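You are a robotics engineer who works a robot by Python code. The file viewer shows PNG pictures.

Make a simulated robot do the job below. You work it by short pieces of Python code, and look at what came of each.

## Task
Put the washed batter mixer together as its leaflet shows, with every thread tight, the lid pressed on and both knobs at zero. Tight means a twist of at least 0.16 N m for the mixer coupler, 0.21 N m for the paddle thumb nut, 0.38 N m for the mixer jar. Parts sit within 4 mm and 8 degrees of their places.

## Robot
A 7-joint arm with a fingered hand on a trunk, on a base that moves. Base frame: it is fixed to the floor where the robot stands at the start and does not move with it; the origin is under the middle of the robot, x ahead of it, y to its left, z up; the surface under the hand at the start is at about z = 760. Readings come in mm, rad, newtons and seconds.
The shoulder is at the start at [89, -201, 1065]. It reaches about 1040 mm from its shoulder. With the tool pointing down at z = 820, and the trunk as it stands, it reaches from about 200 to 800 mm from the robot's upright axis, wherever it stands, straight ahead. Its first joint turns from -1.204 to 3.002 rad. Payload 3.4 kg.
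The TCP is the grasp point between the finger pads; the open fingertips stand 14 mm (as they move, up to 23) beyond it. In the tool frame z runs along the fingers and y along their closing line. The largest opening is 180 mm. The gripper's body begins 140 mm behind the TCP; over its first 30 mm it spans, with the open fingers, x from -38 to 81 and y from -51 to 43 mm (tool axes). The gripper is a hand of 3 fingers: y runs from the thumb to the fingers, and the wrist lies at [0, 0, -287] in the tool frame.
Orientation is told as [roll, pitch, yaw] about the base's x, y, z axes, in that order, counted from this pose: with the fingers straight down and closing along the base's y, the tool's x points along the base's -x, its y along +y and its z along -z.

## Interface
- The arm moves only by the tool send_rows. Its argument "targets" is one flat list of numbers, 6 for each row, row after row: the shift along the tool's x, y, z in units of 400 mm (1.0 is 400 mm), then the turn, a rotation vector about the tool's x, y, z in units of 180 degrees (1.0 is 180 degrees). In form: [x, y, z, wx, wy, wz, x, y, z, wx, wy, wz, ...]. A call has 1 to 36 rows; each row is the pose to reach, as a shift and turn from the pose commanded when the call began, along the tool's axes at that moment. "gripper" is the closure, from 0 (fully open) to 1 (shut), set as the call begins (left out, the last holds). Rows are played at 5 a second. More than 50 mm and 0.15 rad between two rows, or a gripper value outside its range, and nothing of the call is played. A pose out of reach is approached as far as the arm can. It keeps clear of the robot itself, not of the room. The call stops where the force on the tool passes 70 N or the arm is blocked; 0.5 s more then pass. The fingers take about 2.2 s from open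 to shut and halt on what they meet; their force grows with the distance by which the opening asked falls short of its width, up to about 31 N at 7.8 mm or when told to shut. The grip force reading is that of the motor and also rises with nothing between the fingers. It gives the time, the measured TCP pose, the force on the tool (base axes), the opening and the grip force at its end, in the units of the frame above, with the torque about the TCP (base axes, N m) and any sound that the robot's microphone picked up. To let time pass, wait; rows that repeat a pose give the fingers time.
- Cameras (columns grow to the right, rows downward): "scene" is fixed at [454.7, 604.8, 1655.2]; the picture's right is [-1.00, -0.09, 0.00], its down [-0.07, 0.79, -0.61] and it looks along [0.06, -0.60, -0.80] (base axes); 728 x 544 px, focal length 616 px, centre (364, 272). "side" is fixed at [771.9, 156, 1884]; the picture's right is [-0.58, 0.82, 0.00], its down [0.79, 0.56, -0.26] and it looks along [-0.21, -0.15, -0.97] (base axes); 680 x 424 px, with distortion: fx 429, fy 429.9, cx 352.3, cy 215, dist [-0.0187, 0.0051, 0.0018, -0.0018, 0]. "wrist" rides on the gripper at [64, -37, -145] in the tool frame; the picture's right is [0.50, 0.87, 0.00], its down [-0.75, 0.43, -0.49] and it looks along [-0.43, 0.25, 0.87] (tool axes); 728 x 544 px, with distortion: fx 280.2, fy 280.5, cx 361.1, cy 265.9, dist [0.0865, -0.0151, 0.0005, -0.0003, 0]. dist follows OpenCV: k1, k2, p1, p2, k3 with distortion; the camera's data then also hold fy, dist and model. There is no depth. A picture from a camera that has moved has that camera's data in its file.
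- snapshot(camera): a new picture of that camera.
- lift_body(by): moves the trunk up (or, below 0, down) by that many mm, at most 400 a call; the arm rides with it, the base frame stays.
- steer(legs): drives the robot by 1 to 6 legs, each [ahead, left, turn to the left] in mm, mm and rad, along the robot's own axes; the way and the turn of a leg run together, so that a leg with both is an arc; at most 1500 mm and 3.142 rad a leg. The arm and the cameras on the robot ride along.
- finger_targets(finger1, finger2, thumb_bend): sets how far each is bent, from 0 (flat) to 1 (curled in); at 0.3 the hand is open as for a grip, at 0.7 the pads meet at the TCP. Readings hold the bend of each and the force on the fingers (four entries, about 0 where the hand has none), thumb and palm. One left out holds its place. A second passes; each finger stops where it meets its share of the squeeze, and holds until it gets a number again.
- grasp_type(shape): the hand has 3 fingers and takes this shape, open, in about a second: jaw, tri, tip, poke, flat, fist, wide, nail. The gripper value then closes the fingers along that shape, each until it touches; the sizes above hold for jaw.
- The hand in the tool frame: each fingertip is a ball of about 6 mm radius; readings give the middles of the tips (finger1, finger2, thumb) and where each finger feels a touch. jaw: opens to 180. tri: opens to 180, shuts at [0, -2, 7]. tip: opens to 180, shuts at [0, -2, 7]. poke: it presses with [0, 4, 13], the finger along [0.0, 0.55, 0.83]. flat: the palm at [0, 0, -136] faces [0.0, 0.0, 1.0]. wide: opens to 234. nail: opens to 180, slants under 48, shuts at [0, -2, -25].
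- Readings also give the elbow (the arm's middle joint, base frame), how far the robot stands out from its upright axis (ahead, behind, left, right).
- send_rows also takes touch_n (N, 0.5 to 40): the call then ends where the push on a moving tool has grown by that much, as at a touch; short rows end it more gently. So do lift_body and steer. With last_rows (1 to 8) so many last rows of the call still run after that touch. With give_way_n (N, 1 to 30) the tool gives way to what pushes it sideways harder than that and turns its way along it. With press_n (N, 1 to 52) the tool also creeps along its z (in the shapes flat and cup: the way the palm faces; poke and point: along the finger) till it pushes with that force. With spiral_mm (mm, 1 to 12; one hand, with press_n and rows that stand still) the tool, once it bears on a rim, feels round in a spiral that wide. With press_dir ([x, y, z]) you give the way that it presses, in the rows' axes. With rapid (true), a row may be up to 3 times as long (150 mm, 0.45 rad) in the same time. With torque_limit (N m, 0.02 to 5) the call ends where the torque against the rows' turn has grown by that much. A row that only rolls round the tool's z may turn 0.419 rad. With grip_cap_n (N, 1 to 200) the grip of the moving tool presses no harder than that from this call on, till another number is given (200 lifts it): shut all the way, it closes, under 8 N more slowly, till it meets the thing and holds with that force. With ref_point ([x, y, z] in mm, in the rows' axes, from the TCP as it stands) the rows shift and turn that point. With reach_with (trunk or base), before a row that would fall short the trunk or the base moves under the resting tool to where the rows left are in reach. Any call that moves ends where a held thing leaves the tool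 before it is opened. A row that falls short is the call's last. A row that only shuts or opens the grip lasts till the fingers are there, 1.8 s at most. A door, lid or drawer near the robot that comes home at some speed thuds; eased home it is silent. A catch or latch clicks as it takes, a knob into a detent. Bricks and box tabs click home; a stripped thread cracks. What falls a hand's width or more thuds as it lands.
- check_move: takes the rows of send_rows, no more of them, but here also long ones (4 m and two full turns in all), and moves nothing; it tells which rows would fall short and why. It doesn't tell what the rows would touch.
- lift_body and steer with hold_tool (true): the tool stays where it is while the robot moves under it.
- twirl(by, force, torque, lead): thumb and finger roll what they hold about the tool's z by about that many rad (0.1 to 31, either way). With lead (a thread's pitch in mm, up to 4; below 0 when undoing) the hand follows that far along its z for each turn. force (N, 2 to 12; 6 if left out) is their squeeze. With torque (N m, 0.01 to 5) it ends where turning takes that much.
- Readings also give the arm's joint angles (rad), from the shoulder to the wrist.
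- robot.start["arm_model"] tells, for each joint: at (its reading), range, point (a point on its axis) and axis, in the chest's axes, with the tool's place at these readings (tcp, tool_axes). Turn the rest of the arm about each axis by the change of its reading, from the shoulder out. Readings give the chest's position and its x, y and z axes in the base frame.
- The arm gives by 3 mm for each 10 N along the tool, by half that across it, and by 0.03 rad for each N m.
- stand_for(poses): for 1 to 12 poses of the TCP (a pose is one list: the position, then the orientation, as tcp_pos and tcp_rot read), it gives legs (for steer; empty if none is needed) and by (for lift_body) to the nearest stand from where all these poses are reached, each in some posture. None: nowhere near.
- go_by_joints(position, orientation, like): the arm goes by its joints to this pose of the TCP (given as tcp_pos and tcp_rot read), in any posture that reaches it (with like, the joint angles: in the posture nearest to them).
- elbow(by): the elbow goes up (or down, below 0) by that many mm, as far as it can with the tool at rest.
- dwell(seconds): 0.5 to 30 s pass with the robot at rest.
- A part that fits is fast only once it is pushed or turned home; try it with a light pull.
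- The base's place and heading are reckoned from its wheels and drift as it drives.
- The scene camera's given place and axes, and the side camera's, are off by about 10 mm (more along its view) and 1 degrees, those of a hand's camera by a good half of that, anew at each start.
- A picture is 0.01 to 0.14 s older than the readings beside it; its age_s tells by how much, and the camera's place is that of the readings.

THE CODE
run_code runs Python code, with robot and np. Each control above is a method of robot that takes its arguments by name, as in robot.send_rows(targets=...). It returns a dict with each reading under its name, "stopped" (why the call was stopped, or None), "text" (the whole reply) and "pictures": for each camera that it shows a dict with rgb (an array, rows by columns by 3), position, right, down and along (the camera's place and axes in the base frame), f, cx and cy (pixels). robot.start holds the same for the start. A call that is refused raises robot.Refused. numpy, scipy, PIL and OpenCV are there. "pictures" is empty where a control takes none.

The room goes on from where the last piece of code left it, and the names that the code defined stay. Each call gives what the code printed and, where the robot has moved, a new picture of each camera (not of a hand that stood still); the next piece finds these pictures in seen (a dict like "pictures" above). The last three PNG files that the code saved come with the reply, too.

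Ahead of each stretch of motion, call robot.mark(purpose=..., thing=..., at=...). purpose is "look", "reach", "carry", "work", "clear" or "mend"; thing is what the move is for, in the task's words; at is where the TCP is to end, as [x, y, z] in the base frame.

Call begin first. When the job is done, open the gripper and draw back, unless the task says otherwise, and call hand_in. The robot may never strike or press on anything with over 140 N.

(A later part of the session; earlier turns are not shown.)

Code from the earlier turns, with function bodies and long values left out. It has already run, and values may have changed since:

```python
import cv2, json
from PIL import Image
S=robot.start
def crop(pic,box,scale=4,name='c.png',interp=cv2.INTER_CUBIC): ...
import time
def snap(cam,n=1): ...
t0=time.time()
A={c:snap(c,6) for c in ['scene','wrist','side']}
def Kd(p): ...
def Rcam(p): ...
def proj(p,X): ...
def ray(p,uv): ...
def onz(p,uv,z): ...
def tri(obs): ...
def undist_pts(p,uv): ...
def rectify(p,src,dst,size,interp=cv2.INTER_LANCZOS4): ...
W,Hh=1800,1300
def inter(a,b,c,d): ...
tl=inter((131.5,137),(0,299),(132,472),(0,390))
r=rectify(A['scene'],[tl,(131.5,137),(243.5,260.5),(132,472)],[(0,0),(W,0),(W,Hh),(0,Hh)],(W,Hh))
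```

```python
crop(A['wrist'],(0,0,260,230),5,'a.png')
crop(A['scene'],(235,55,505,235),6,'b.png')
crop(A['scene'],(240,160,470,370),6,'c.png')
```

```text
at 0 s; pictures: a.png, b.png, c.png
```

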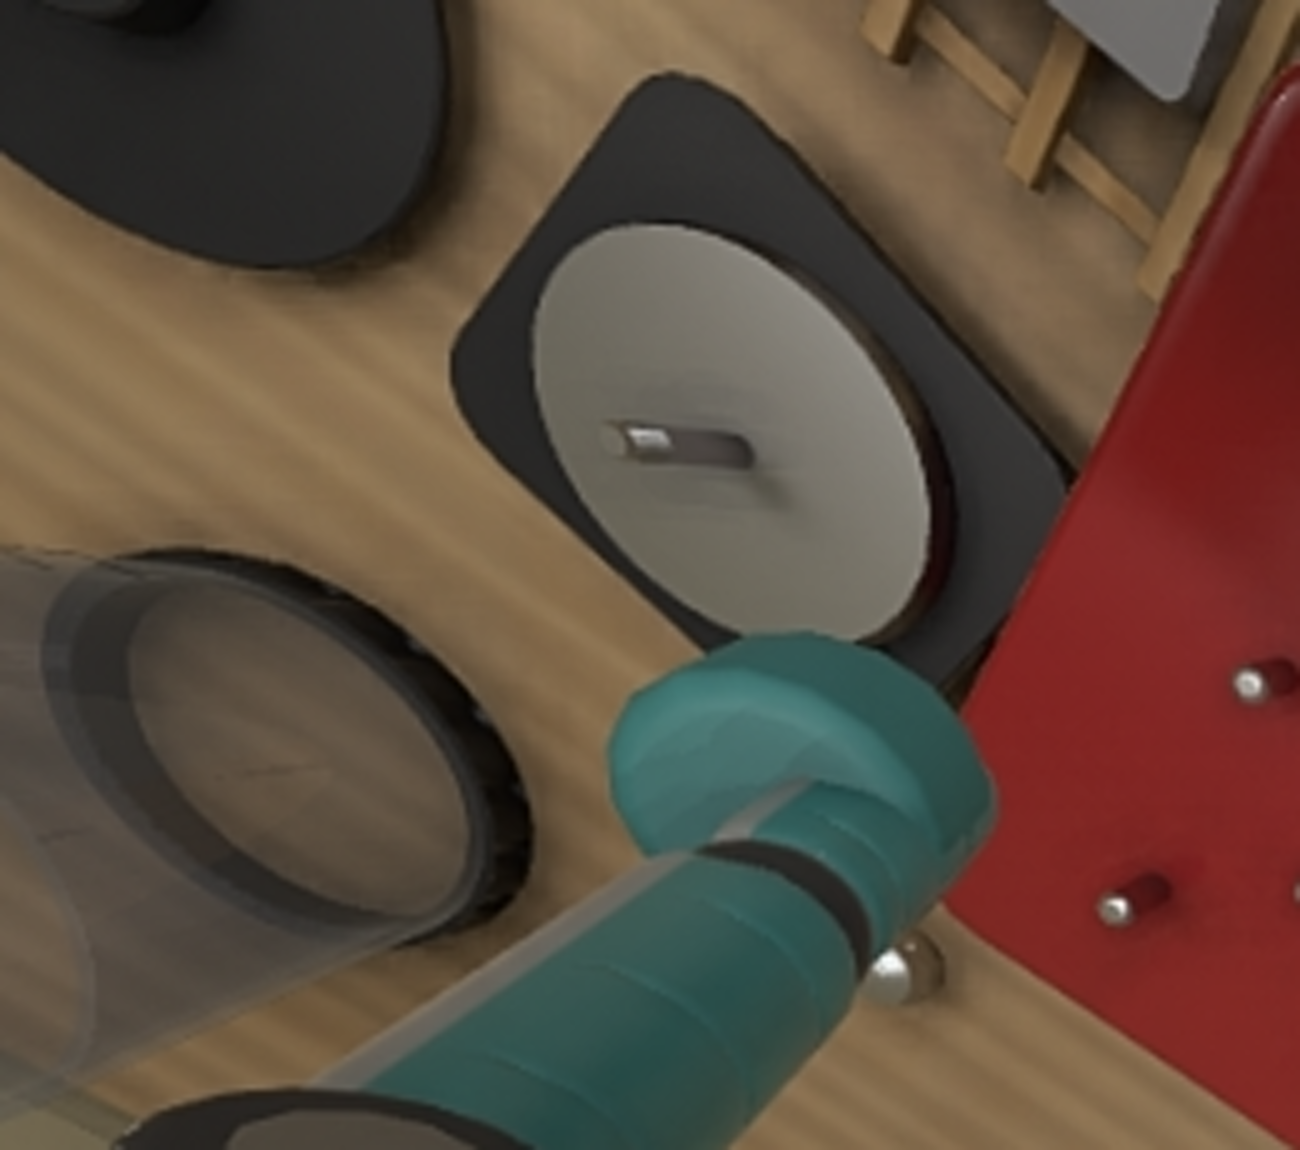

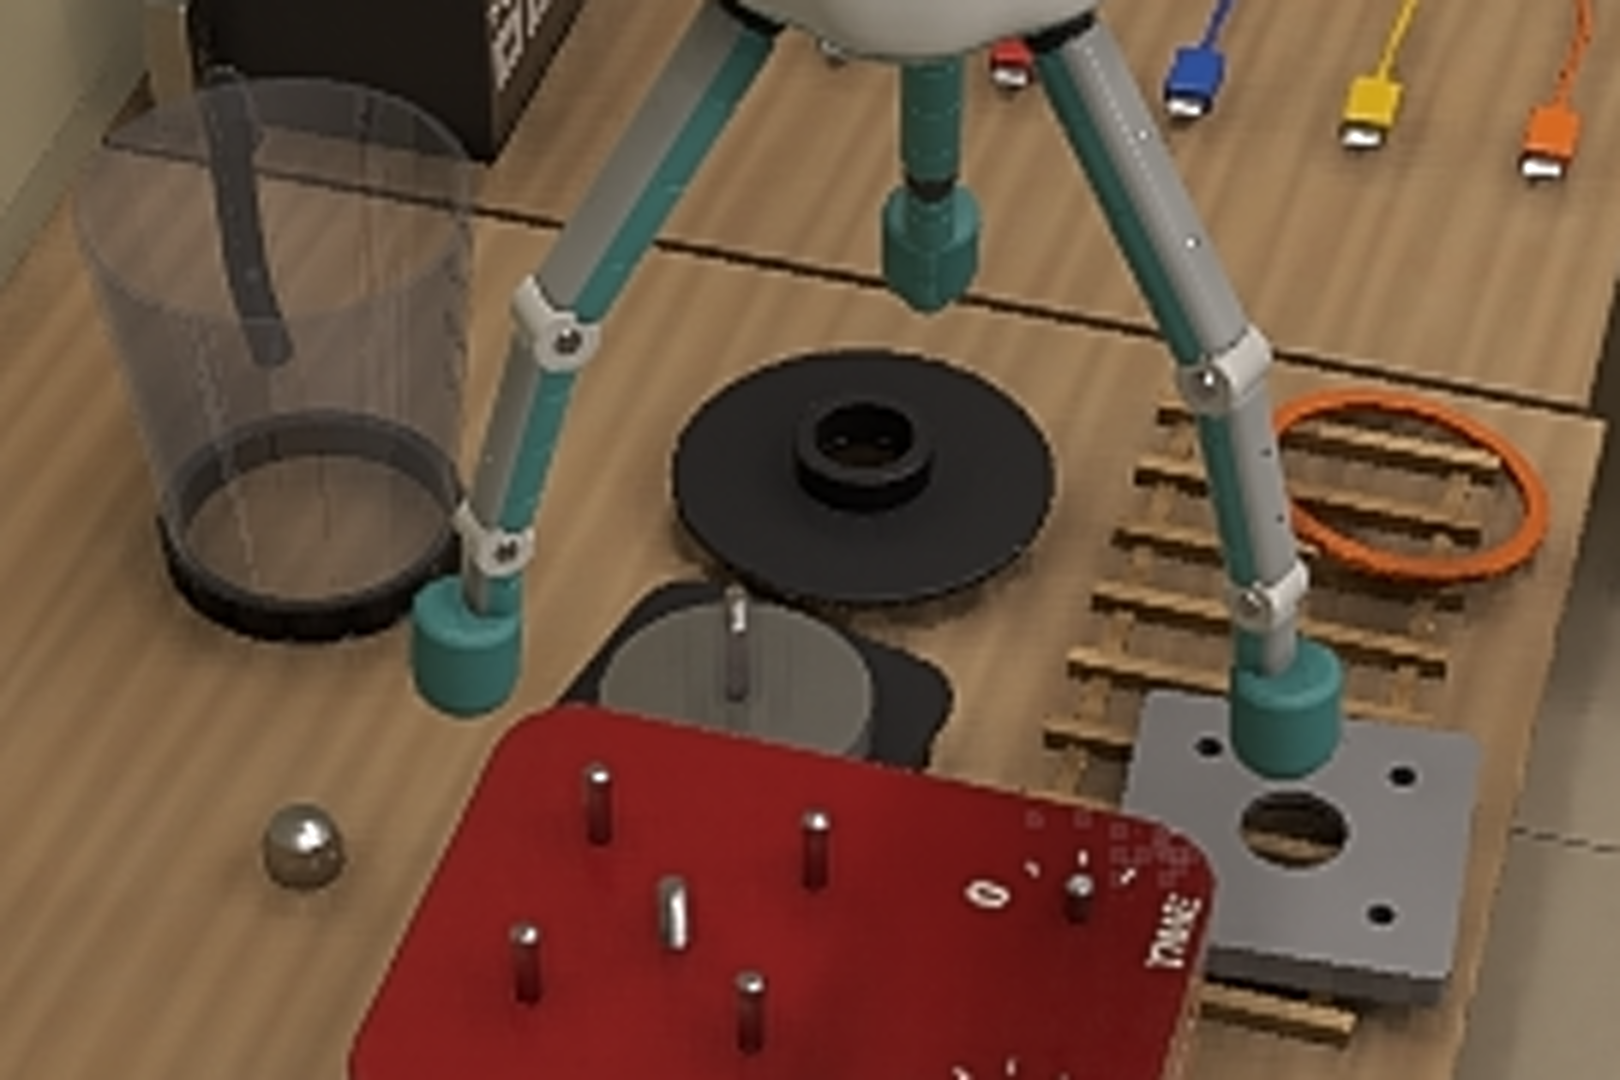

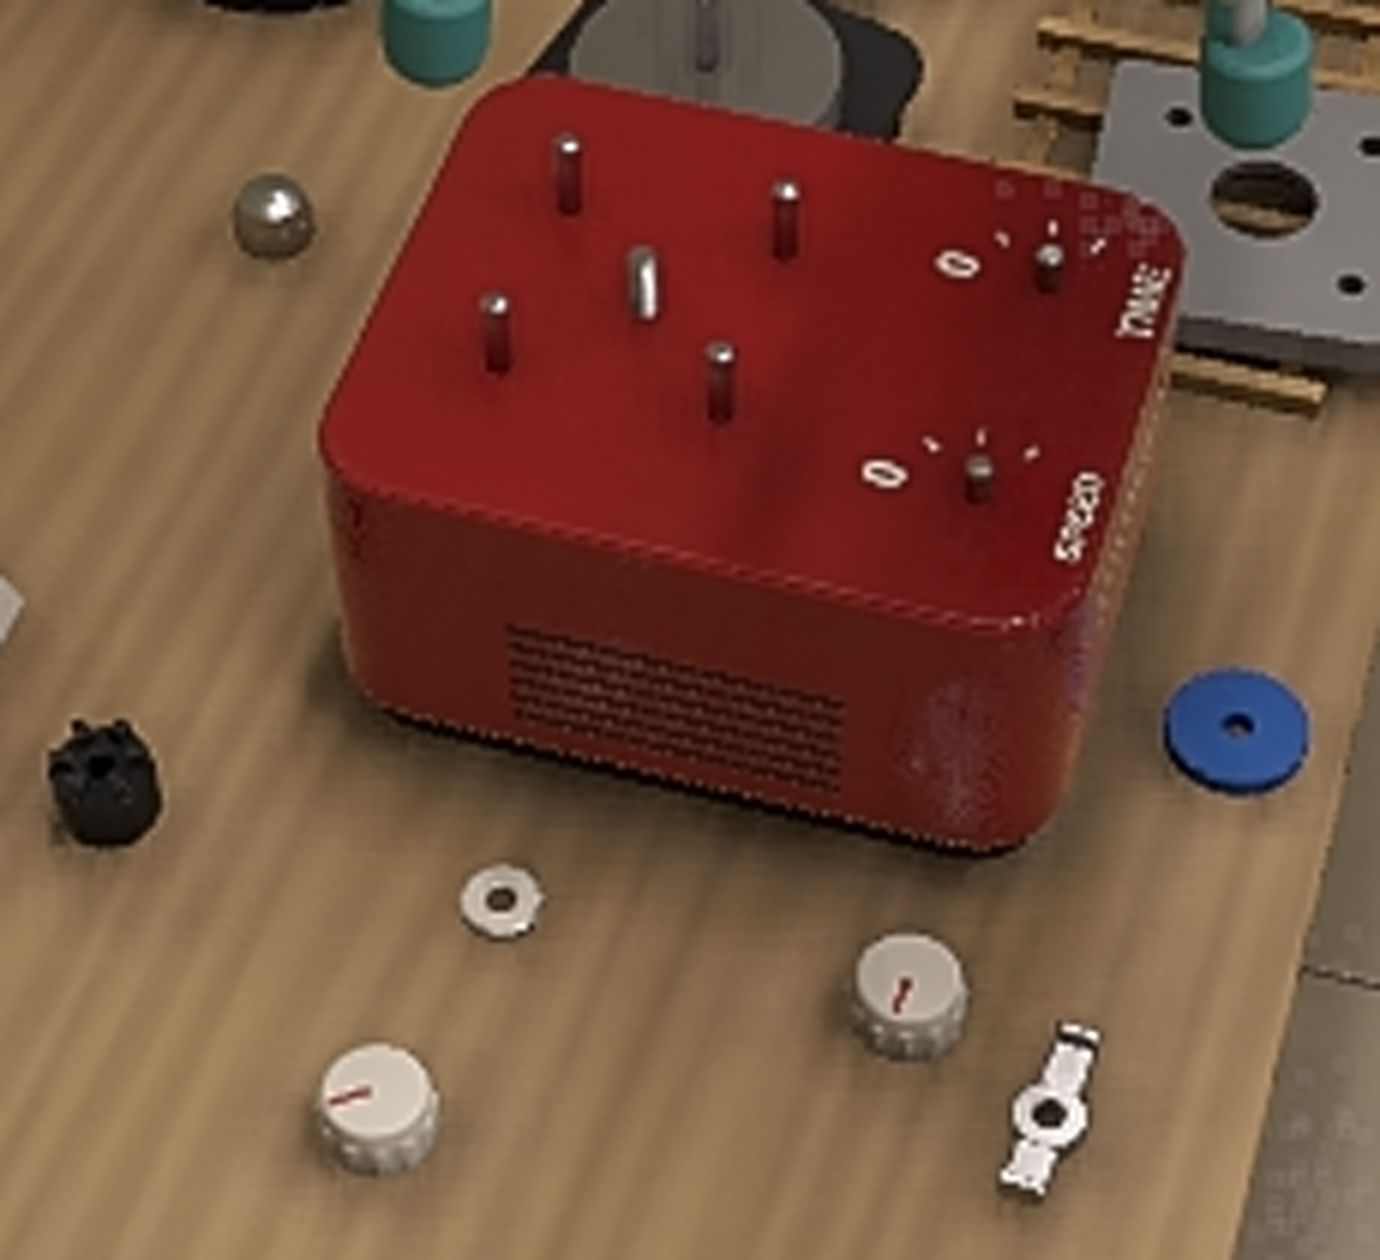

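```python
from scipy.spatial.transform import Rotation as Rot
from scipy.optimize import least_squares
R0=np.diag([-1.,1,-1])
def Rtool(rpy): return Rot.from_euler('xyz',rpy).as_matrix()@R0
def cp(x0,y0,s,d): return {k:(x0+(v[0]+.5)/s-.5,y0+(v[1]+.5)/s-.5) for k,v in d.items()}
o_scene={**cp(240,160,6,dict(sA=(568,145),sB=(786,190),sC=(495,304),sD=(721,352),sp=(642,255),tT=(1050,255),tS=(979,466),zT=(957,264),zS=(884,473),blue=(1237,724),wash=(501,899),k1=(909,977),k2=(375,1090),ps=(1049,1112),coup=(101,765),nut=(273,213))),
 **cp(180,50,3,dict(b1=(707,1027),b2=(647,1161),b3=(121,1027),b4=(55,1295),cap=(238,1070),spc=(269,1227),pl=(408,1269))),
 **cp(235,55,6,dict(jbt=(736,594),jbb=(737,693),lid=(864,435),ph=(1294,828),ph1=(1209,746),ph2=(1402,776)))}
o_wrist={**cp(170,0,5,dict(sA=(264,909),sB=(399,684),sC=(503,1079),sD=(646,882),sp=(459,893),tT=(556,337),tS=(869,636),zT=(507,458),zS=(805,728),blue=(977,267),wash=(883,1059),coup=(679,1302))),
 **cp(320,110,6,dict(k1=(447,296),k2=(333,803),ps=(633,209),b1=(934,378),b2=(1078,594),b3=(425,1190),b4=(744,1336),cap=(570,1078),spc=(786,1083),pl=(948,946))),
 **cp(0,0,5,dict(jbt=(613,439),jbb=(738,451)))}
o_side=cp(110,50,4,dict(sA=(715,567),sB=(794,492),sC=(790,640),sD=(869,565),sp=(793,568),tT=(876,408),zT=(845,443),zS=(939,532),blue=(1020,456),wash=(943,772),k1=(1077,642),k2=(1020,864),ps=(1152,625),b1=(1277,688),b2=(1354,789),b3=(1060,1110),b4=(1252,1244),cap=(1143,1039),spc=(1265,1069),pl=(1340,987),coup=(804,900),nut=(518,688),jbt=(575,446),jbb=(587,467),lid=(438,323),ph=(777,288),ph1=(712,293),ph2=(775,229)))
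def adj(p,d,frame=None):
    # d: 3 shift (camera axes), 3 rot (camera axes)
    q=dict(p); Rc=Rcam(p); Rn=(Rc.T@Rot.from_rotvec(d[3:6]).as_matrix()).T
    u,_,vt=np.linalg.svd(Rn); Rn=u@vt
    q['position']=np.array(p['position'])+d[:3]@Rc; q['right'],q['down'],q['along']=Rn
    return q
OBS=[('scene',A['scene'],o_scene),('side',A['side'],o_side),('wrist',A['wrist'],o_wrist)]
def BA(OBS,extra=None,verbose=True,sig=dict(scene=.4,side=.4,wrist=.4)):
    names=sorted({k for _,_,o in OBS for k in o if sum(k in oo for _,_,oo in OBS)>=2})
    X0=np.array([tri([(p,o[k]) for _,p,o in OBS if k in o])[0] for k in names])
    cams=['scene','side','wrist']
    def res(x):
        D={c:x[6*i:6*i+6] for i,c in enumerate(cams)}; X=dict(zip(names,x[18:].reshape(-1,3)))
        r=[]
        for c,p,o in OBS:
            q=adj(p,D[c]); ks=[k for k in o if k in X]
            r.append(((proj(q,[X[k] for k in ks])-np.array([o[k] for k in ks]))/sig[c]).ravel())
        for c in cams:
            s=.55 if c=='wrist' else 1
            r.append(D[c]/np.array([7,7,12,.012,.012,.012])/s)
        if extra: r.append(np.array(extra(X,D)))
        return np.concatenate(r)
    s=least_squares(res,np.r_[np.zeros(18),X0.ravel()],x_scale=np.r_[np.tile([5,5,5,.01,.01,.01],3),np.ones(X0.size)*3],loss='soft_l1',f_scale=2)
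    D={c:s.x[6*i:6*i+6] for i,c in enumerate(cams)}; X=dict(zip(names,s.x[18:].reshape(-1,3)))
    if verbose:
        print('rms',np.sqrt(np.mean(s.fun**2)))
        for c in cams: print(c,np.round(D[c][:3],1),np.round(np.degrees(D[c][3:]),2))
        for k in names: print(k,np.round(X[k],1),[tuple(np.round(proj(adj(p,D[c]),X[k])[0]-o[k],1)) for c,p,o in OBS if k in o] if verbose>1 else '')
    return X,D
np.set_printoptions(suppress=True,linewidth=200,legacy='1.25')
def ex(X,D):
    r=[(X[k][2]-X['sA'][2])/.5 for k in ['sB','sC','sD']]+[(X[k][2]-X['b1'][2])/.7 for k in ['b2','b3','b4']]+[(X['k1'][2]-X['k2'][2])/.5,(X['zT'][2]-X['zS'][2])/.3,(X['ps'][2]-X['pl'][2])/1,(X['wash'][2]-764)/5]
    return r
X,D=BA(OBS,ex,2)
Rt=Rtool(S['tcp_rot']); tips=np.array(S['fingertips'])@Rt.T+S['tcp_pos']
for c,n in (('scene','a.png'),('wrist','b.png')):
    im=cv2.resize(A[c]['rgb'],None,fx=2.5,fy=2.5,interpolation=cv2.INTER_CUBIC)
    q=adj(A[c],D[c])
    for t in tips:
        u=(proj(q,t)[0]+.5)*2.5; rr=6*q['f']/np.linalg.norm(t-q['position'])*2.5
        cv2.circle(im,(int(u[0]),int(u[1])),int(rr),(255,255,0),1)
    Image.fromarray(im).save(n)
```

```text
rms 0.40941724879286784
scene [-7.2 -2.8 -8.4] [ 0.31 -0.28 -0.6 ]
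side [ 3.1 -4.3  0.7] [-0.01 -0.14  0.34]
wrist [ 0.1 -1.2  4.1] [0.03 0.26 0.07]
b1 [424.6 160.2 783. ] [(0.1, -0.3), (0.1, 0.4), (0.1, 0.0)]
b2 [450.9 237.3 783. ] [(-0.1, 0.0), (0.5, -0.4), (-0.2, 0.1)]
b3 [729.6 192.8 783.1] [(0.0, 0.0), (-0.0, 0.1), (-0.0, -0.1)]
b4 [726.9 333.5 783.1] [(-0.3, 0.0), (0.3, -0.3), (-0.2, -0.2)]
blue [380.8 -76.2 767.7] [(0.0, -0.0), (-0.1, 0.2), (0.1, -0.0)]
cap [663.9 210.4 782.9] [(-0.1, 0.1), (-0.3, -0.2), (0.1, 0.1)]
coup [715.7 -15.3 780.9] [(0.3, 0.1), (-0.1, 0.1), (-0.1, 0.2)]
jbb [ 567.2 -299.1  813. ] [(-0.1, 0.1), (0.3, 0.2), (-0.1, -0.1)]
jbt [ 567.2 -299.7  856. ] [(-0.1, -0.1), (-0.5, -0.9), (0.2, 0.1)]
k1 [472.7  32.7 779.1] [(-0.0, 0.0), (-0.0, 0.1), (-0.0, -0.1)]
k2 [617.2  85.3 779.1] [(0.2, -0.0), (-0.1, 0.1), (0.0, 0.2)]
lid [ 538.4 -461.3  792.4] [(0.0, -0.0), (-0.0, 0.0)]
nut [ 710.4 -259.   767.7] [(0.1, -0.1), (-0.0, 0.2)]
ph [ 378.2 -286.6  782.3] [(-0.0, 0.0), (0.0, -0.1)]
ph1 [ 407.9 -321.7  783.5] [(-0.1, 0.0), (0.0, -0.1)]
ph2 [ 342.1 -315.3  782.5] [(0.0, -0.0), (-0.0, 0.1)]
pl [563.1 297.9 767. ] [(-0.1, -0.1), (-0.1, -0.1), (0.3, 0.1)]
ps [430.5  66.3 767.6] [(-0.1, 0.2), (-0.1, 0.0), (-0.0, -0.2)]
sA [ 591.4 -157.4  909.9] [(-0.1, -0.0), (-0.2, -0.4), (0.2, 0.0)]
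sB [ 526.6 -145.7  909.9] [(-0.0, 0.0), (0.1, 0.0), (-0.0, -0.0)]
sC [603.1 -92.8 909.9] [(0.0, -0.1), (-0.1, 0.0), (0.1, -0.0)]
sD [538.2 -81.1 910. ] [(0.1, 0.1), (0.2, 0.0), (-0.2, 0.1)]
sp [ 565.  -119.4  906.1] [(0.0, 0.0), (-0.2, -0.2), (0.1, 0.0)]
spc [634.2 285.2 768.9] [(0.1, 0.1), (-0.2, -0.1), (0.0, 0.2)]
tS [464.6 -58.9 896.6] [(0.1, 0.0), (-0.1, 0.1)]
tT [ 449.9 -141.1  896.7] [(-0.1, -0.1), (-0.1, 0.1), (0.1, -0.1)]
wash [593.8   8.6 764.6] [(0.1, -0.0), (0.2, 0.2), (-0.2, 0.0)]
zS [491.  -63.5 885.5] [(-0.0, -0.1), (0.3, 0.3), (-0.1, -0.1)]
zT [ 476.4 -145.6  885.5] [(-0.0, -0.1), (0.3, 0.2), (-0.1, -0.1)]
at 0 s; pictures: a.png, b.png
```

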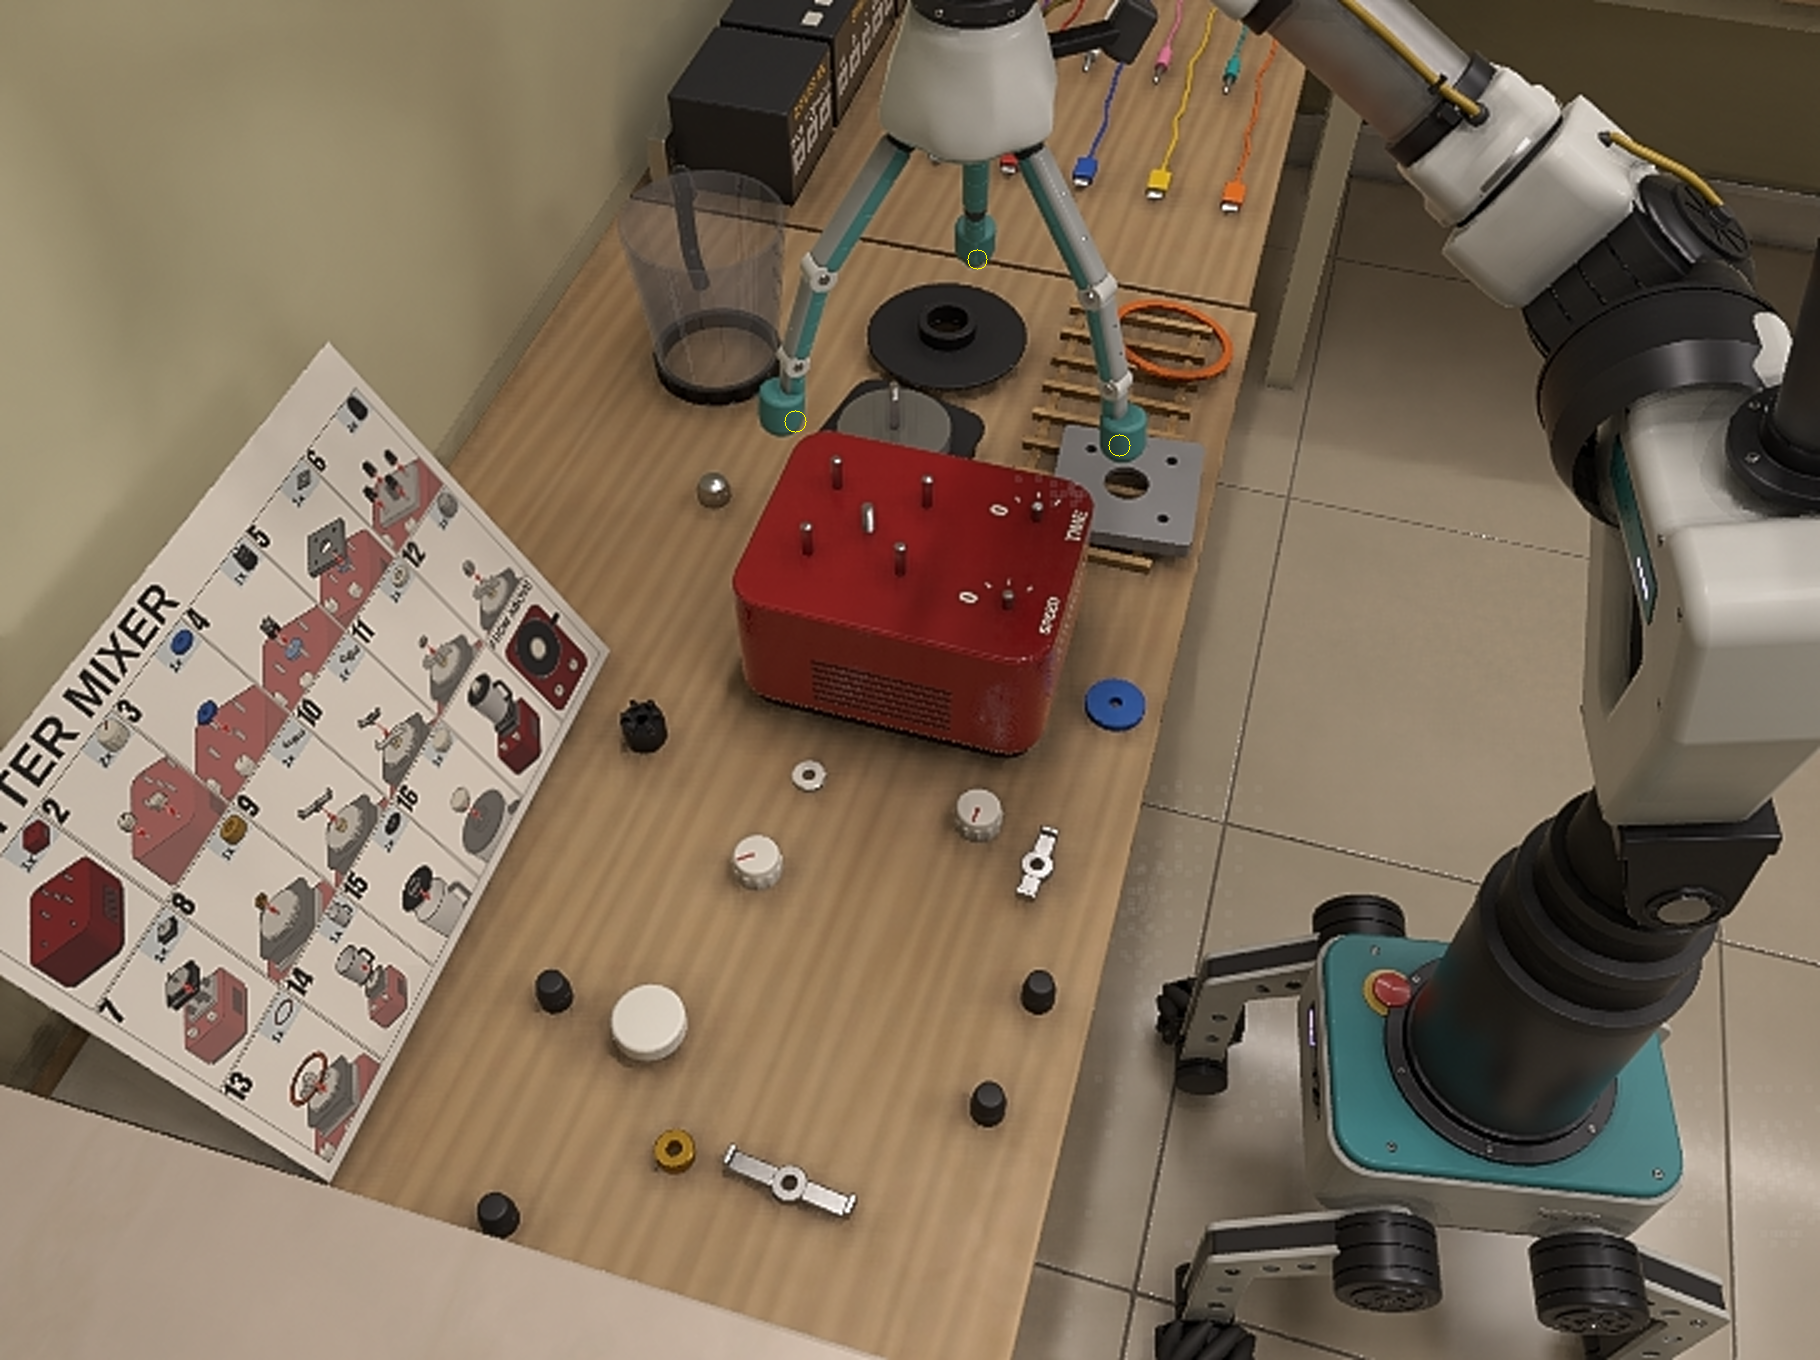

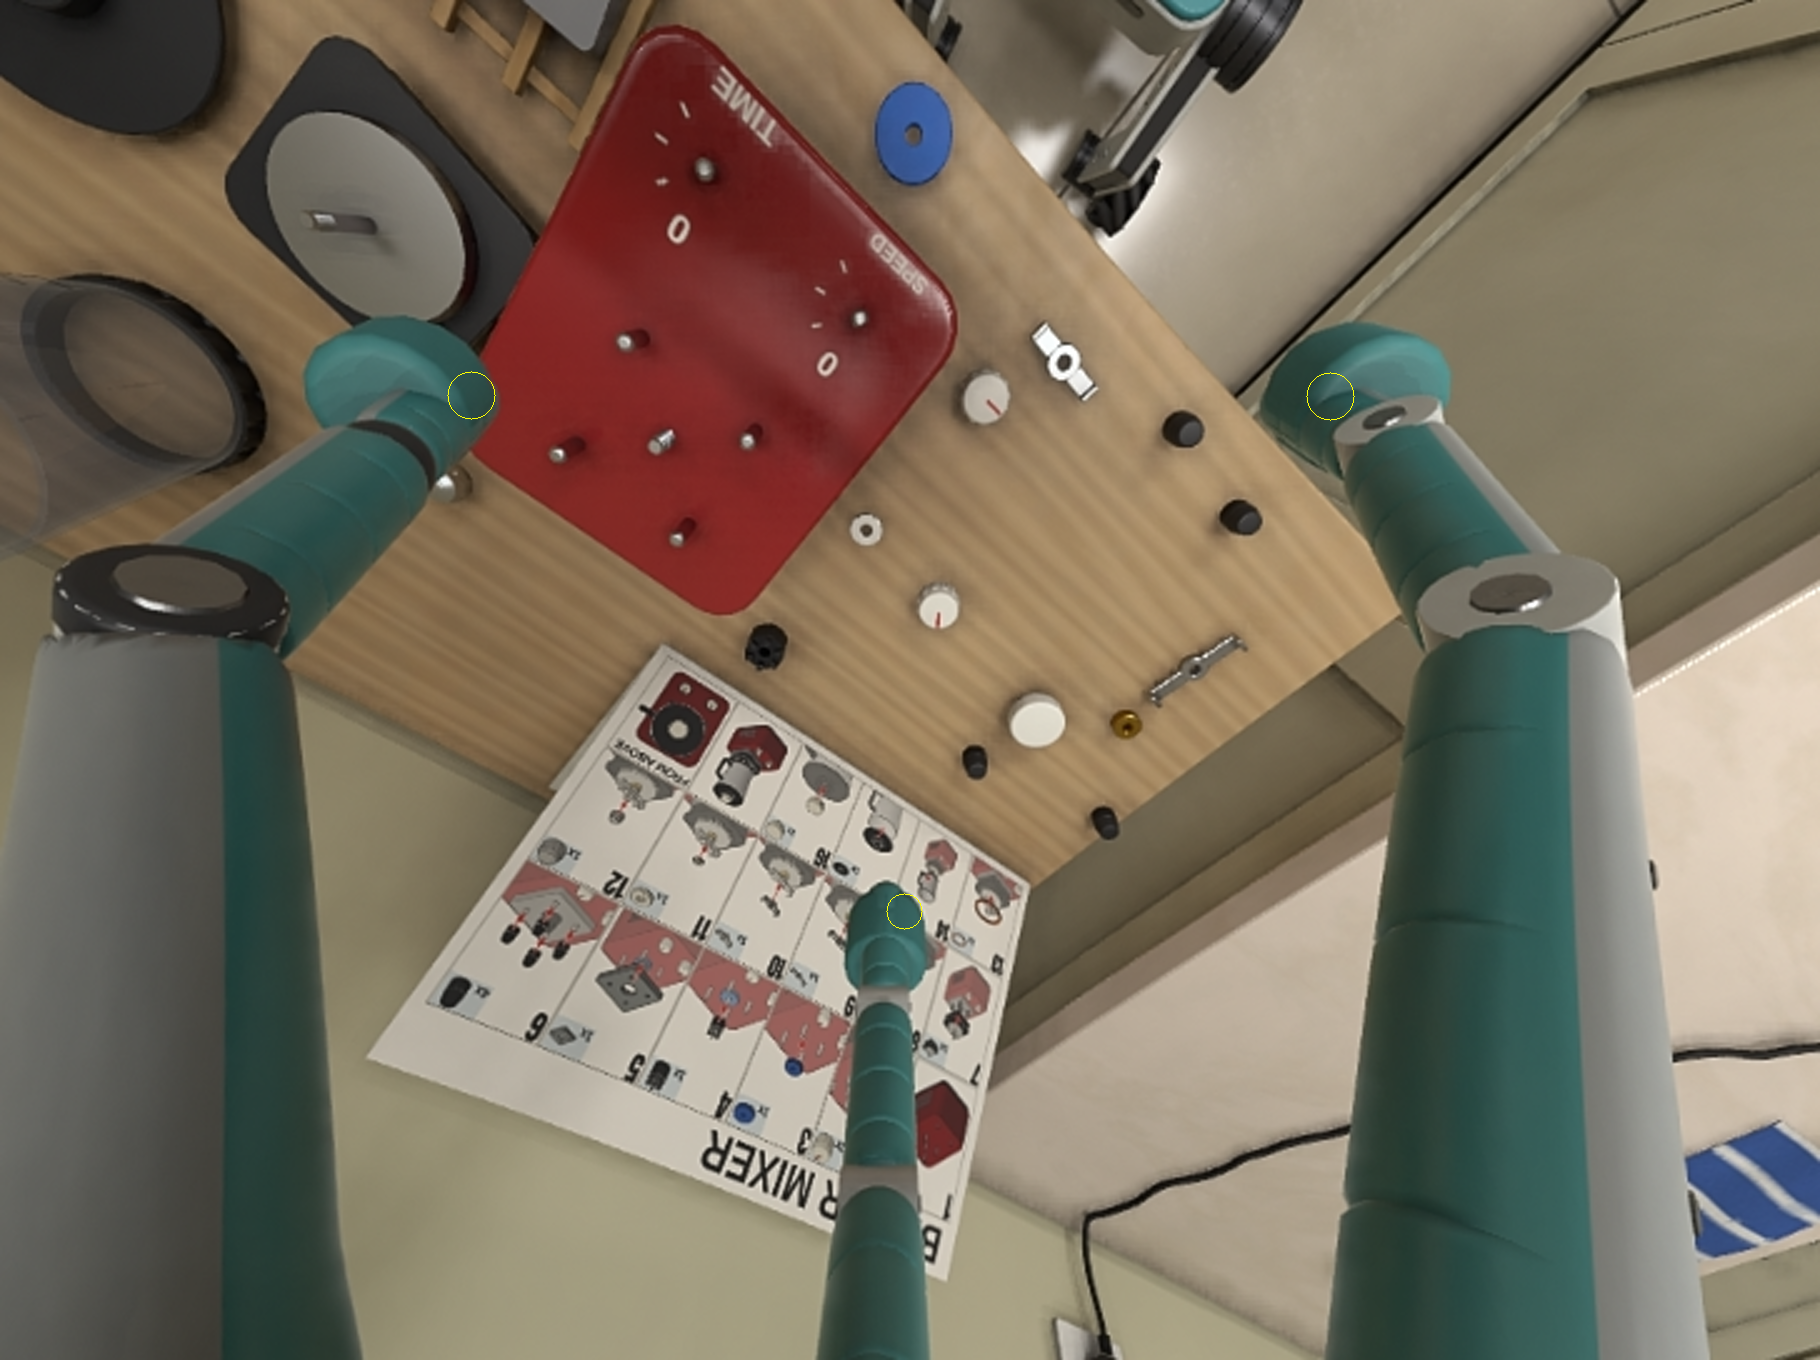

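```python
C={c:adj(A[c],D[c]) for c in A}
def plane_of(p,a,b):
    v=ray(p,[a,b]); n=np.cross(v[0],v[1]); n/=np.linalg.norm(n); return n,n@p['position']
n1,d1=plane_of(C['scene'],(0,434),(344,543)); n2,d2=plane_of(C['side'],(679,143),(456,423))
for x in (300,500,700,900):
    print('cab edge',x,np.linalg.solve(np.array([n1[1:],n2[1:]]),[d1-n1[0]*x,d2-n2[0]*x]))
print('table corners',onz(C['side'],[(503,277),(400,395),(258,55),(96,187)],760))
print(onz(C['wrist'],[(560,247),(413,355)],760))
print(onz(C['scene'],[(502,125),(406,543)],760))
def rows_to(cur_p,cur_R,poses):
    out=[]
    for p,R in poses:
        out+=list(cur_R.T@(np.array(p)-cur_p)/400)+list(Rot.from_matrix(cur_R.T@R).as_rotvec()/np.pi)
    return [float(v) for v in out]
def Ryaw(deg): return Rtool([0,0,np.radians(deg)])
cp0=np.array(S['tcp_pos']); cR0=Rtool(S['tcp_rot'])
for k in ['k1','b4','b3','coup','nut','blue','ph','lid','pl','spc']:
    for yw in (0,):
        p=X[k].copy(); p[2]=772
        r=robot.check_move(targets=rows_to(cp0,cR0,[(p+[0,0,120],Ryaw(yw)),(p,Ryaw(yw))]))
        print(k,yw,r['text'][:400])
```

```text
cab edge 300 [ 484.09434339 1001.06813806]
cab edge 500 [ 450.09117296 1015.49293932]
cab edge 700 [ 416.08800254 1029.91774058]
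cab edge 900 [ 382.08483211 1044.34254184]
table corners [[ 431.9244181   398.83465304  760.        ]
 [ 825.83299417  334.42992962  760.        ]
 [ 270.57452864 -542.96418185  760.        ]
 [ 859.60748557 -652.76235712  760.        ]]
[[452.72996499 406.22893314 760.        ]
 [839.09389847 333.4733716  760.        ]]
[[ 262.86376528 -538.15618263  760.        ]
 [ 424.61318401  379.76625293  760.        ]]
k1 0 every row is in reach
fingertips at the last pose, as now bent (base frame): [[389.0, 82.0, 766.0], [555.0, 82.0, 766.0], [472.0, -62.0, 766.0]]
b4 0 would fall short: row 1, 2 (row 1: joint 2 at its end (1 is at the shoulder); short by 128.0 mm and 0.0 rad; no clear posture reaches the last pose from here; it does with the base 71.0 mm ahead and 71.0 to the left and the trunk moved by -150.0; it does with the tool turned by [0.367, -0.367, 0.0] rad about the base axes; with reach_with the robot looks for a place from which the rows are in reac
b3 0 would fall short: row 1, 2 (row 1: joint 2 at its end (1 is at the shoulder); short by 9.0 mm and 0.0 rad; another posture of the arm reaches the last pose; with reach_with the robot looks for a place from which the rows are in reach)
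fingertips at the last pose, as now bent (base frame): [[646.0, 242.0, 766.0], [812.0, 242.0, 766.0], [729.0, 98.0, 766.0]]
coup 0 every row is in reach
fingertips at the last pose, as now bent (base frame): [[632.0, 34.0, 766.0], [798.0, 34.0, 766.0], [715.0, -110.0, 766.0]]
nut 0 every row is in reach
fingertips at the last pose, as now bent (base frame): [[627.0, -209.0, 766.0], [793.0, -209.0, 766.0], [710.0, -353.0, 766.0]]
blue 0 would fall short: row 1, 2 (row 1: joint 4 at its end (1 is at the shoulder); short by 20.0 mm and 0.0 rad; another posture of the arm reaches the last pose; with reach_with the robot looks for a place from which the rows are in reach)
fingertips at the last pose, as now bent (base frame): [[297.0, -27.0, 766.0], [463.0, -27.0, 766.0], [380.0, -171.0, 766.0]]
ph 0 would fall short: row 1, 2 (row 1: joint 4 at its end (1 is at the shoulder); short by 70.0 mm and 0.0 rad; another posture of the arm reaches the last pose; with reach_with the robot looks for a place from which the rows are in reach)
fingertips at the last pose, as now bent (base frame): [[294.0, -237.0, 766.0], [460.0, -237.0, 766.0], [377.0, -381.0, 766.0]]
lid 0 every row is in reach
fingertips at the last pose, as now bent (base frame): [[455.0, -412.0, 766.0], [621.0, -412.0, 766.0], [538.0, -556.0, 766.0]]
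pl 0 every row is in reach
fingertips at the last pose, as now bent (base frame): [[479.0, 347.0, 766.0], [645.0, 347.0, 766.0], [562.0, 203.0, 766.0]]
spc 0 would fall short: row 1 (row 1: joint 2 at its end (1 is at the shoulder); short by 8.0 mm and 0.0 rad; another posture of the arm reaches the last pose; with reach_with the robot looks for a place from which the rows are in reach)
fingertips at the last pose, as now bent (base frame): [[550.0, 335.0, 766.0], [716.0, 335.0, 766.0], [633.0, 191.0, 766.0]]
at 0 s; pictures: scene, wrist, side
```

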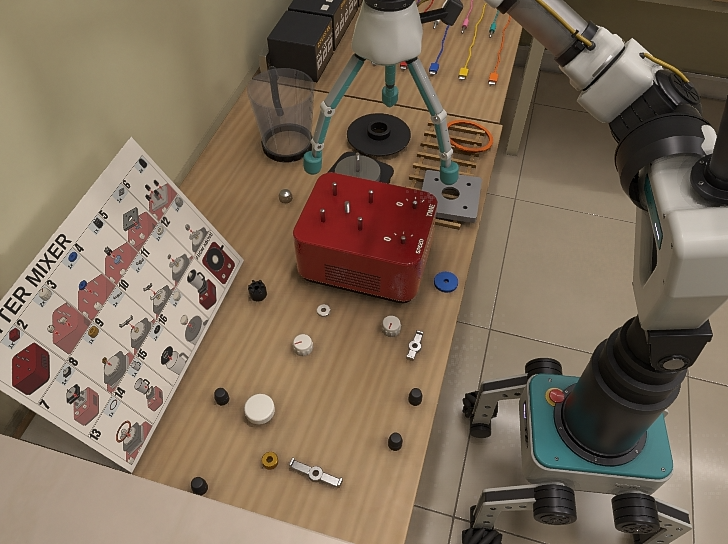

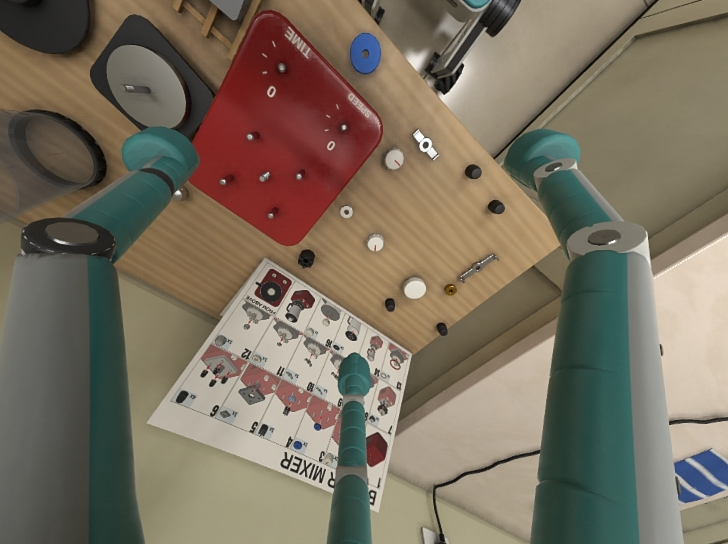

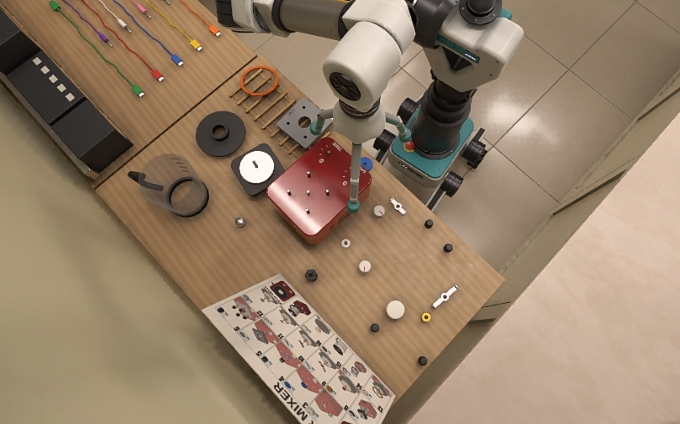

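```python
AM=S['arm_model']; q_at=np.array(AM['at']); QR=np.array(AM['range']); PT=np.array(AM['point']); AX=np.array(AM['axis']); AX/=np.linalg.norm(AX,axis=1)[:,None]
TA=np.array(AM['tool_axes']).T; u,_,vt=np.linalg.svd(TA); TA=u@vt
def rod(a,t):
    Kx=np.array([[0,-a[2],a[1]],[a[2],0,-a[0]],[-a[1],a[0],0]]); return np.eye(3)+np.sin(t)*Kx+(1-np.cos(t))*Kx@Kx
def fk(q,ch,jac=False):
    R=ch[1].copy(); t=ch[0].copy(); ps=[];ax=[]
    for i in range(7):
        ps.append(R@PT[i]+t); ax.append(R@AX[i])
        Ri=rod(AX[i],q[i]-q_at[i]); t=t+R@(PT[i]-Ri@PT[i]); R=R@Ri
    p=R@np.array(AM['tcp'])+t; Rr=R@TA
    if jac:
        J=np.array([np.r_[np.cross(a,p-pp),a*300] for a,pp in zip(ax,ps)]).T
        return p,Rr,np.array(ps),J
    return p,Rr,np.array(ps)
def chest(r): return np.array(r['chest position']),np.array(r['chest axes']).T
ch0=chest(S); print(fk(np.array(S['joint angles']),ch0))
def ik(p,R,q0,ch,it=80,m=0.03):
    q=np.array(q0,float)
    for i in range(it):
        pp,RR,ps,J=fk(q,ch,True)
        e=np.r_[p-pp,300*Rot.from_matrix(R@RR.T).as_rotvec()]
        if np.linalg.norm(e)<.3: break
        w=np.ones(7)
        for _ in range(3):
            Jw=J*w; dq=w*(Jw.T@np.linalg.solve(Jw@Jw.T+200*np.eye(6),e))
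            bad=((q<=QR[:,0]+m+1e-6)&(dq<0))|((q>=QR[:,1]-m-1e-6)&(dq>0))
            if not bad.any(): break
            w[bad]=0
        dq*=min(1,.3/max(np.abs(dq).max(),1e-9)); q=np.clip(q+dq,QR[:,0]+m,QR[:,1]-m)
    return q,np.linalg.norm(e),ps
sh=PT[1]; 
for q4 in (0.035,.3,.5,1,1.5,2,2.3,2.513):
    q=q_at.copy(); q[3]=q4; ps=fk(q,ch0)[2]; print(q4,np.linalg.norm(ps[5]-ps[1]))
print('jar',onz(C['scene'],(286.5,145),768),onz(C['side'],(188,196.5),768))
print('gasket',tri([(C['scene'],(469.5,135.5)),(C['side'],(258.8,80.5))]))
def pose(p,yw=0): return [float(v) for v in p]+[0,0,float(np.radians(yw))]
ps_=[pose([727,333,775]),pose([378,-287,780]),pose([380,-76,770]),pose([565,-119,1140]),pose([730,-410,930]),pose([350,-440,780]),pose([565,-119,900]),pose([450,-141,900])]
r=robot.stand_for(poses=ps_); print(r['text'])
r=robot.stand_for(poses=ps_[:1]); print(r['text'])
r=robot.stand_for(poses=ps_[:3]+ps_[6:]); print(r['text'])
```

```text
(array([ 491.65871583,  -13.72540338, 1128.73724368]), array([[-1.00002745, -0.00059582,  0.00375088],
       [-0.00062409,  1.00000346, -0.00100872],
       [-0.00375031, -0.00099726, -1.00003134]]), array([[  87.5243    , -125.78992   , 1064.27638   ],
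       [  87.57115348, -200.69048   , 1064.25359539],
       [ 180.50626348, -247.09784666, 1114.53817586],
       [ 401.95143892, -328.30554126, 1248.44691748],
       [ 426.95267821, -232.95524672, 1313.46757056],
       [ 490.63966104,  -13.44649232, 1415.96450388],
       [ 490.78282914,  -13.4319837 , 1361.00257077]]))
0.035 744.8375618256513
0.3 752.5061552264089
0.5 749.5865209784181
1 709.8799173384282
1.5 626.2233029368795
2 503.9104810110323
2.3 415.1459717556236
2.513 346.5361177085356
jar [ 735.17069081 -409.6888447   768.        ] [ 734.68203414 -418.8743359   768.        ]
gasket (array([ 339.07708002, -483.67811093,  766.80629205]), [array([-0.8,  0.5]), array([ 0.1, -0.7])])
legs: [[150.0, 225.0, 0.0]]
by: 100.0
legs: [[150.0, 150.0, 0.0]]
by: -100.0
legs: [[75.0, 225.0, 0.0]]
by: 0.0
at 0 s; pictures: scene, wrist, side
```

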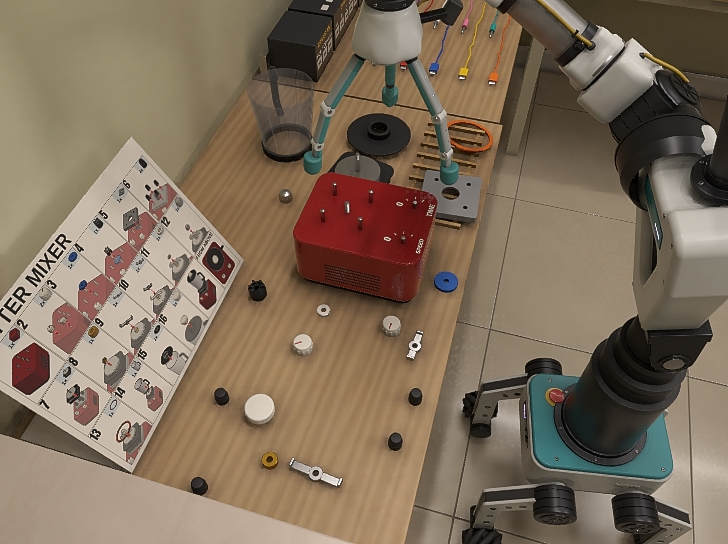

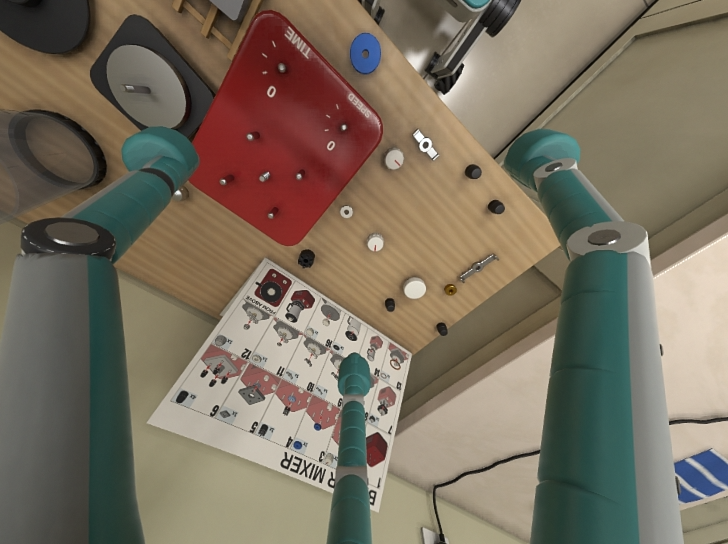

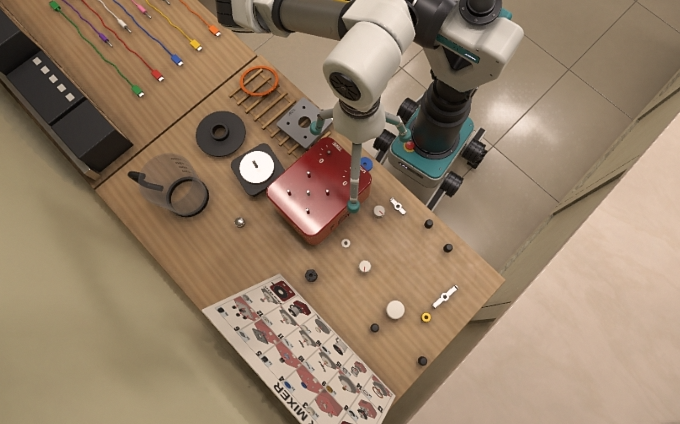

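```python
print('wheels',onz(C['scene'],[(466,400),(480,432),(465,530),(500,535)],50), onz(C['side'],[(383,150),(440,205)],100))
print('cabinet foot',onz(C['side'],[(680,82),(522,262)],0))
def chest_at(bx,by,hd,dz,pitch=0.2365):
    Rz=Rot.from_euler('z',hd).as_matrix(); L=319.
    h=np.array([L*np.sin(pitch),0,1068+dz])
    return np.array([bx,by,0])+Rz@h, Rz@Rot.from_euler('y',pitch).as_matrix()
T=dict(k1=(473,33,770),k2=(617,85,770),tS=(465,-59,895),tT=(450,-141,895),blue=(381,-76,768),coup=(716,-15,772),sp=(565,-119,900),plate=(378,-287,780),b1=(425,160,772),b2=(451,237,772),b3=(730,193,772),b4=(727,333,772),b4h=(700,300,850),jb=(567,-299,790),spc=(634,285,768),pl=(563,298,768),nut=(710,-259,770),gask=(345,-470,775),jar=(735,-414,910),jarh=(700,-380,1000),lid=(538,-461,785),top=(565,-119,1180))
rng=np.random.default_rng(0)
seeds=[np.array(S['joint angles']),np.array([1.2,.6,-1,1.6,1.5,-1.2,0]),np.array([1.0,1.0,-.6,1.8,1.2,-1.3,0]),np.array([1.6,.1,-1.2,1.,1.6,-1.5,0])]
def reach(p,ch,m=.08):
    best=1e9
    for s in seeds:
        for yw in (0,60):
            q,e,ps=ik(np.array(p,float),Ryaw(yw),s,ch,it=40,m=m)
            if e<1: return 0
            best=min(best,e)
    return best
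t0=time.time()
for st in [(0,0,0,0),(0,0,0,150),(30,170,0,0),(30,170,0,150),(30,170,0,250),(60,180,0,200),(30,120,.3,0),(30,120,.3,200),(60,160,.15,200)]:
    ch=chest_at(*st); o={k:round(reach(p,ch)) for k,p in T.items()}
    print(st,{k:v for k,v in o.items() if v>0})
print(time.time()-t0)
```

```text
wheels [[ 249.0292084  -201.99140462   50.        ]
 [ 210.35654716 -109.4468711    50.        ]
 [ 250.60569639  154.18245572   50.        ]
 [ 163.82385245  157.06606776   50.        ]] [[  48.07737695 -184.47933105  100.        ]
 [ 120.77586265  161.72749918  100.        ]]
cabinet foot [[-1158.86444556   818.05192545     0.        ]
 [   99.77626716   599.626191       0.        ]]
(0, 0, 0, 0) {'blue': 37, 'plate': 57, 'b3': 3, 'b4': 88, 'b4h': 52, 'spc': 9, 'gask': 3}
(0, 0, 0, 150) {'tT': 11, 'blue': 12, 'plate': 27, 'b3': 13, 'b4': 110, 'b4h': 60, 'spc': 32, 'pl': 4}
(30, 170, 0, 0) {'k1': 17, 'tS': 7, 'tT': 8, 'blue': 83, 'plate': 7, 'b1': 3, 'top': 4}
(30, 170, 0, 150) {'tS': 24, 'tT': 22, 'blue': 46}
(30, 170, 0, 250) {'tS': 1}
(60, 180, 0, 200) {'tS': 37, 'tT': 33, 'blue': 31}
(30, 120, 0.3, 0) {'k1': 52, 'tS': 46, 'tT': 37, 'blue': 114, 'plate': 41, 'b1': 36, 'top': 90}
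(30, 120, 0.3, 200) {'tS': 57, 'tT': 57, 'blue': 34}
(60, 160, 0.15, 200) {'tS': 58, 'tT': 54, 'blue': 33}
30.733505964279175
at 0 s; pictures: none, as the robot has not moved
```

```python
robot.mark(purpose="reach",thing="first knob",at=[497,-18,1127])
r=robot.lift_body(by=230,hold_tool=True); print(r['text'])
print(fk(np.array(r['joint angles']),chest(r))[0])
```

```text
t: 4.0
tcp_pos: [497.2, -18.4, 1126.2]
tcp_rot: [0.002, 0.002, 0.0]
force: [0.0, -0.5, 0.5]
wrist_torque: [-0.02, -0.01, -0.02]
finger_gap: 179.9
finger_force: 0.0
shape: jaw
bend: [0.3, 0.3, 0.3]
finger forces: [0.0, 0.0, 0.1, 0.0, 0.0, 0.0]
fingertips: [[83.0, 48.0, 6.5], [-82.5, 48.6, 6.3], [-0.5, -96.1, 7.9]]
joint angles: [1.787, 0.501, -1.478, 1.972, 1.81, -1.676, -0.079]
elbow: [369.4, -357.3, 1371.1]
trunk travel left (down, up): [-405.0, 137.0]
robot x, y, heading: [-2.1, -1.2, -0.005]
stands out: [590.0, 256.0, 239.0, 429.0]
chest position: [8.3, -3.8, 1297.2]
chest axes: [[0.9999, 0.0001, -0.0171], [0.0, 1.0, 0.003], [0.0171, -0.003, 0.9998]]
[ 493.78821693  -15.51643816 1128.1044918 ]
at 4 s; pictures: scene, wrist, side
```

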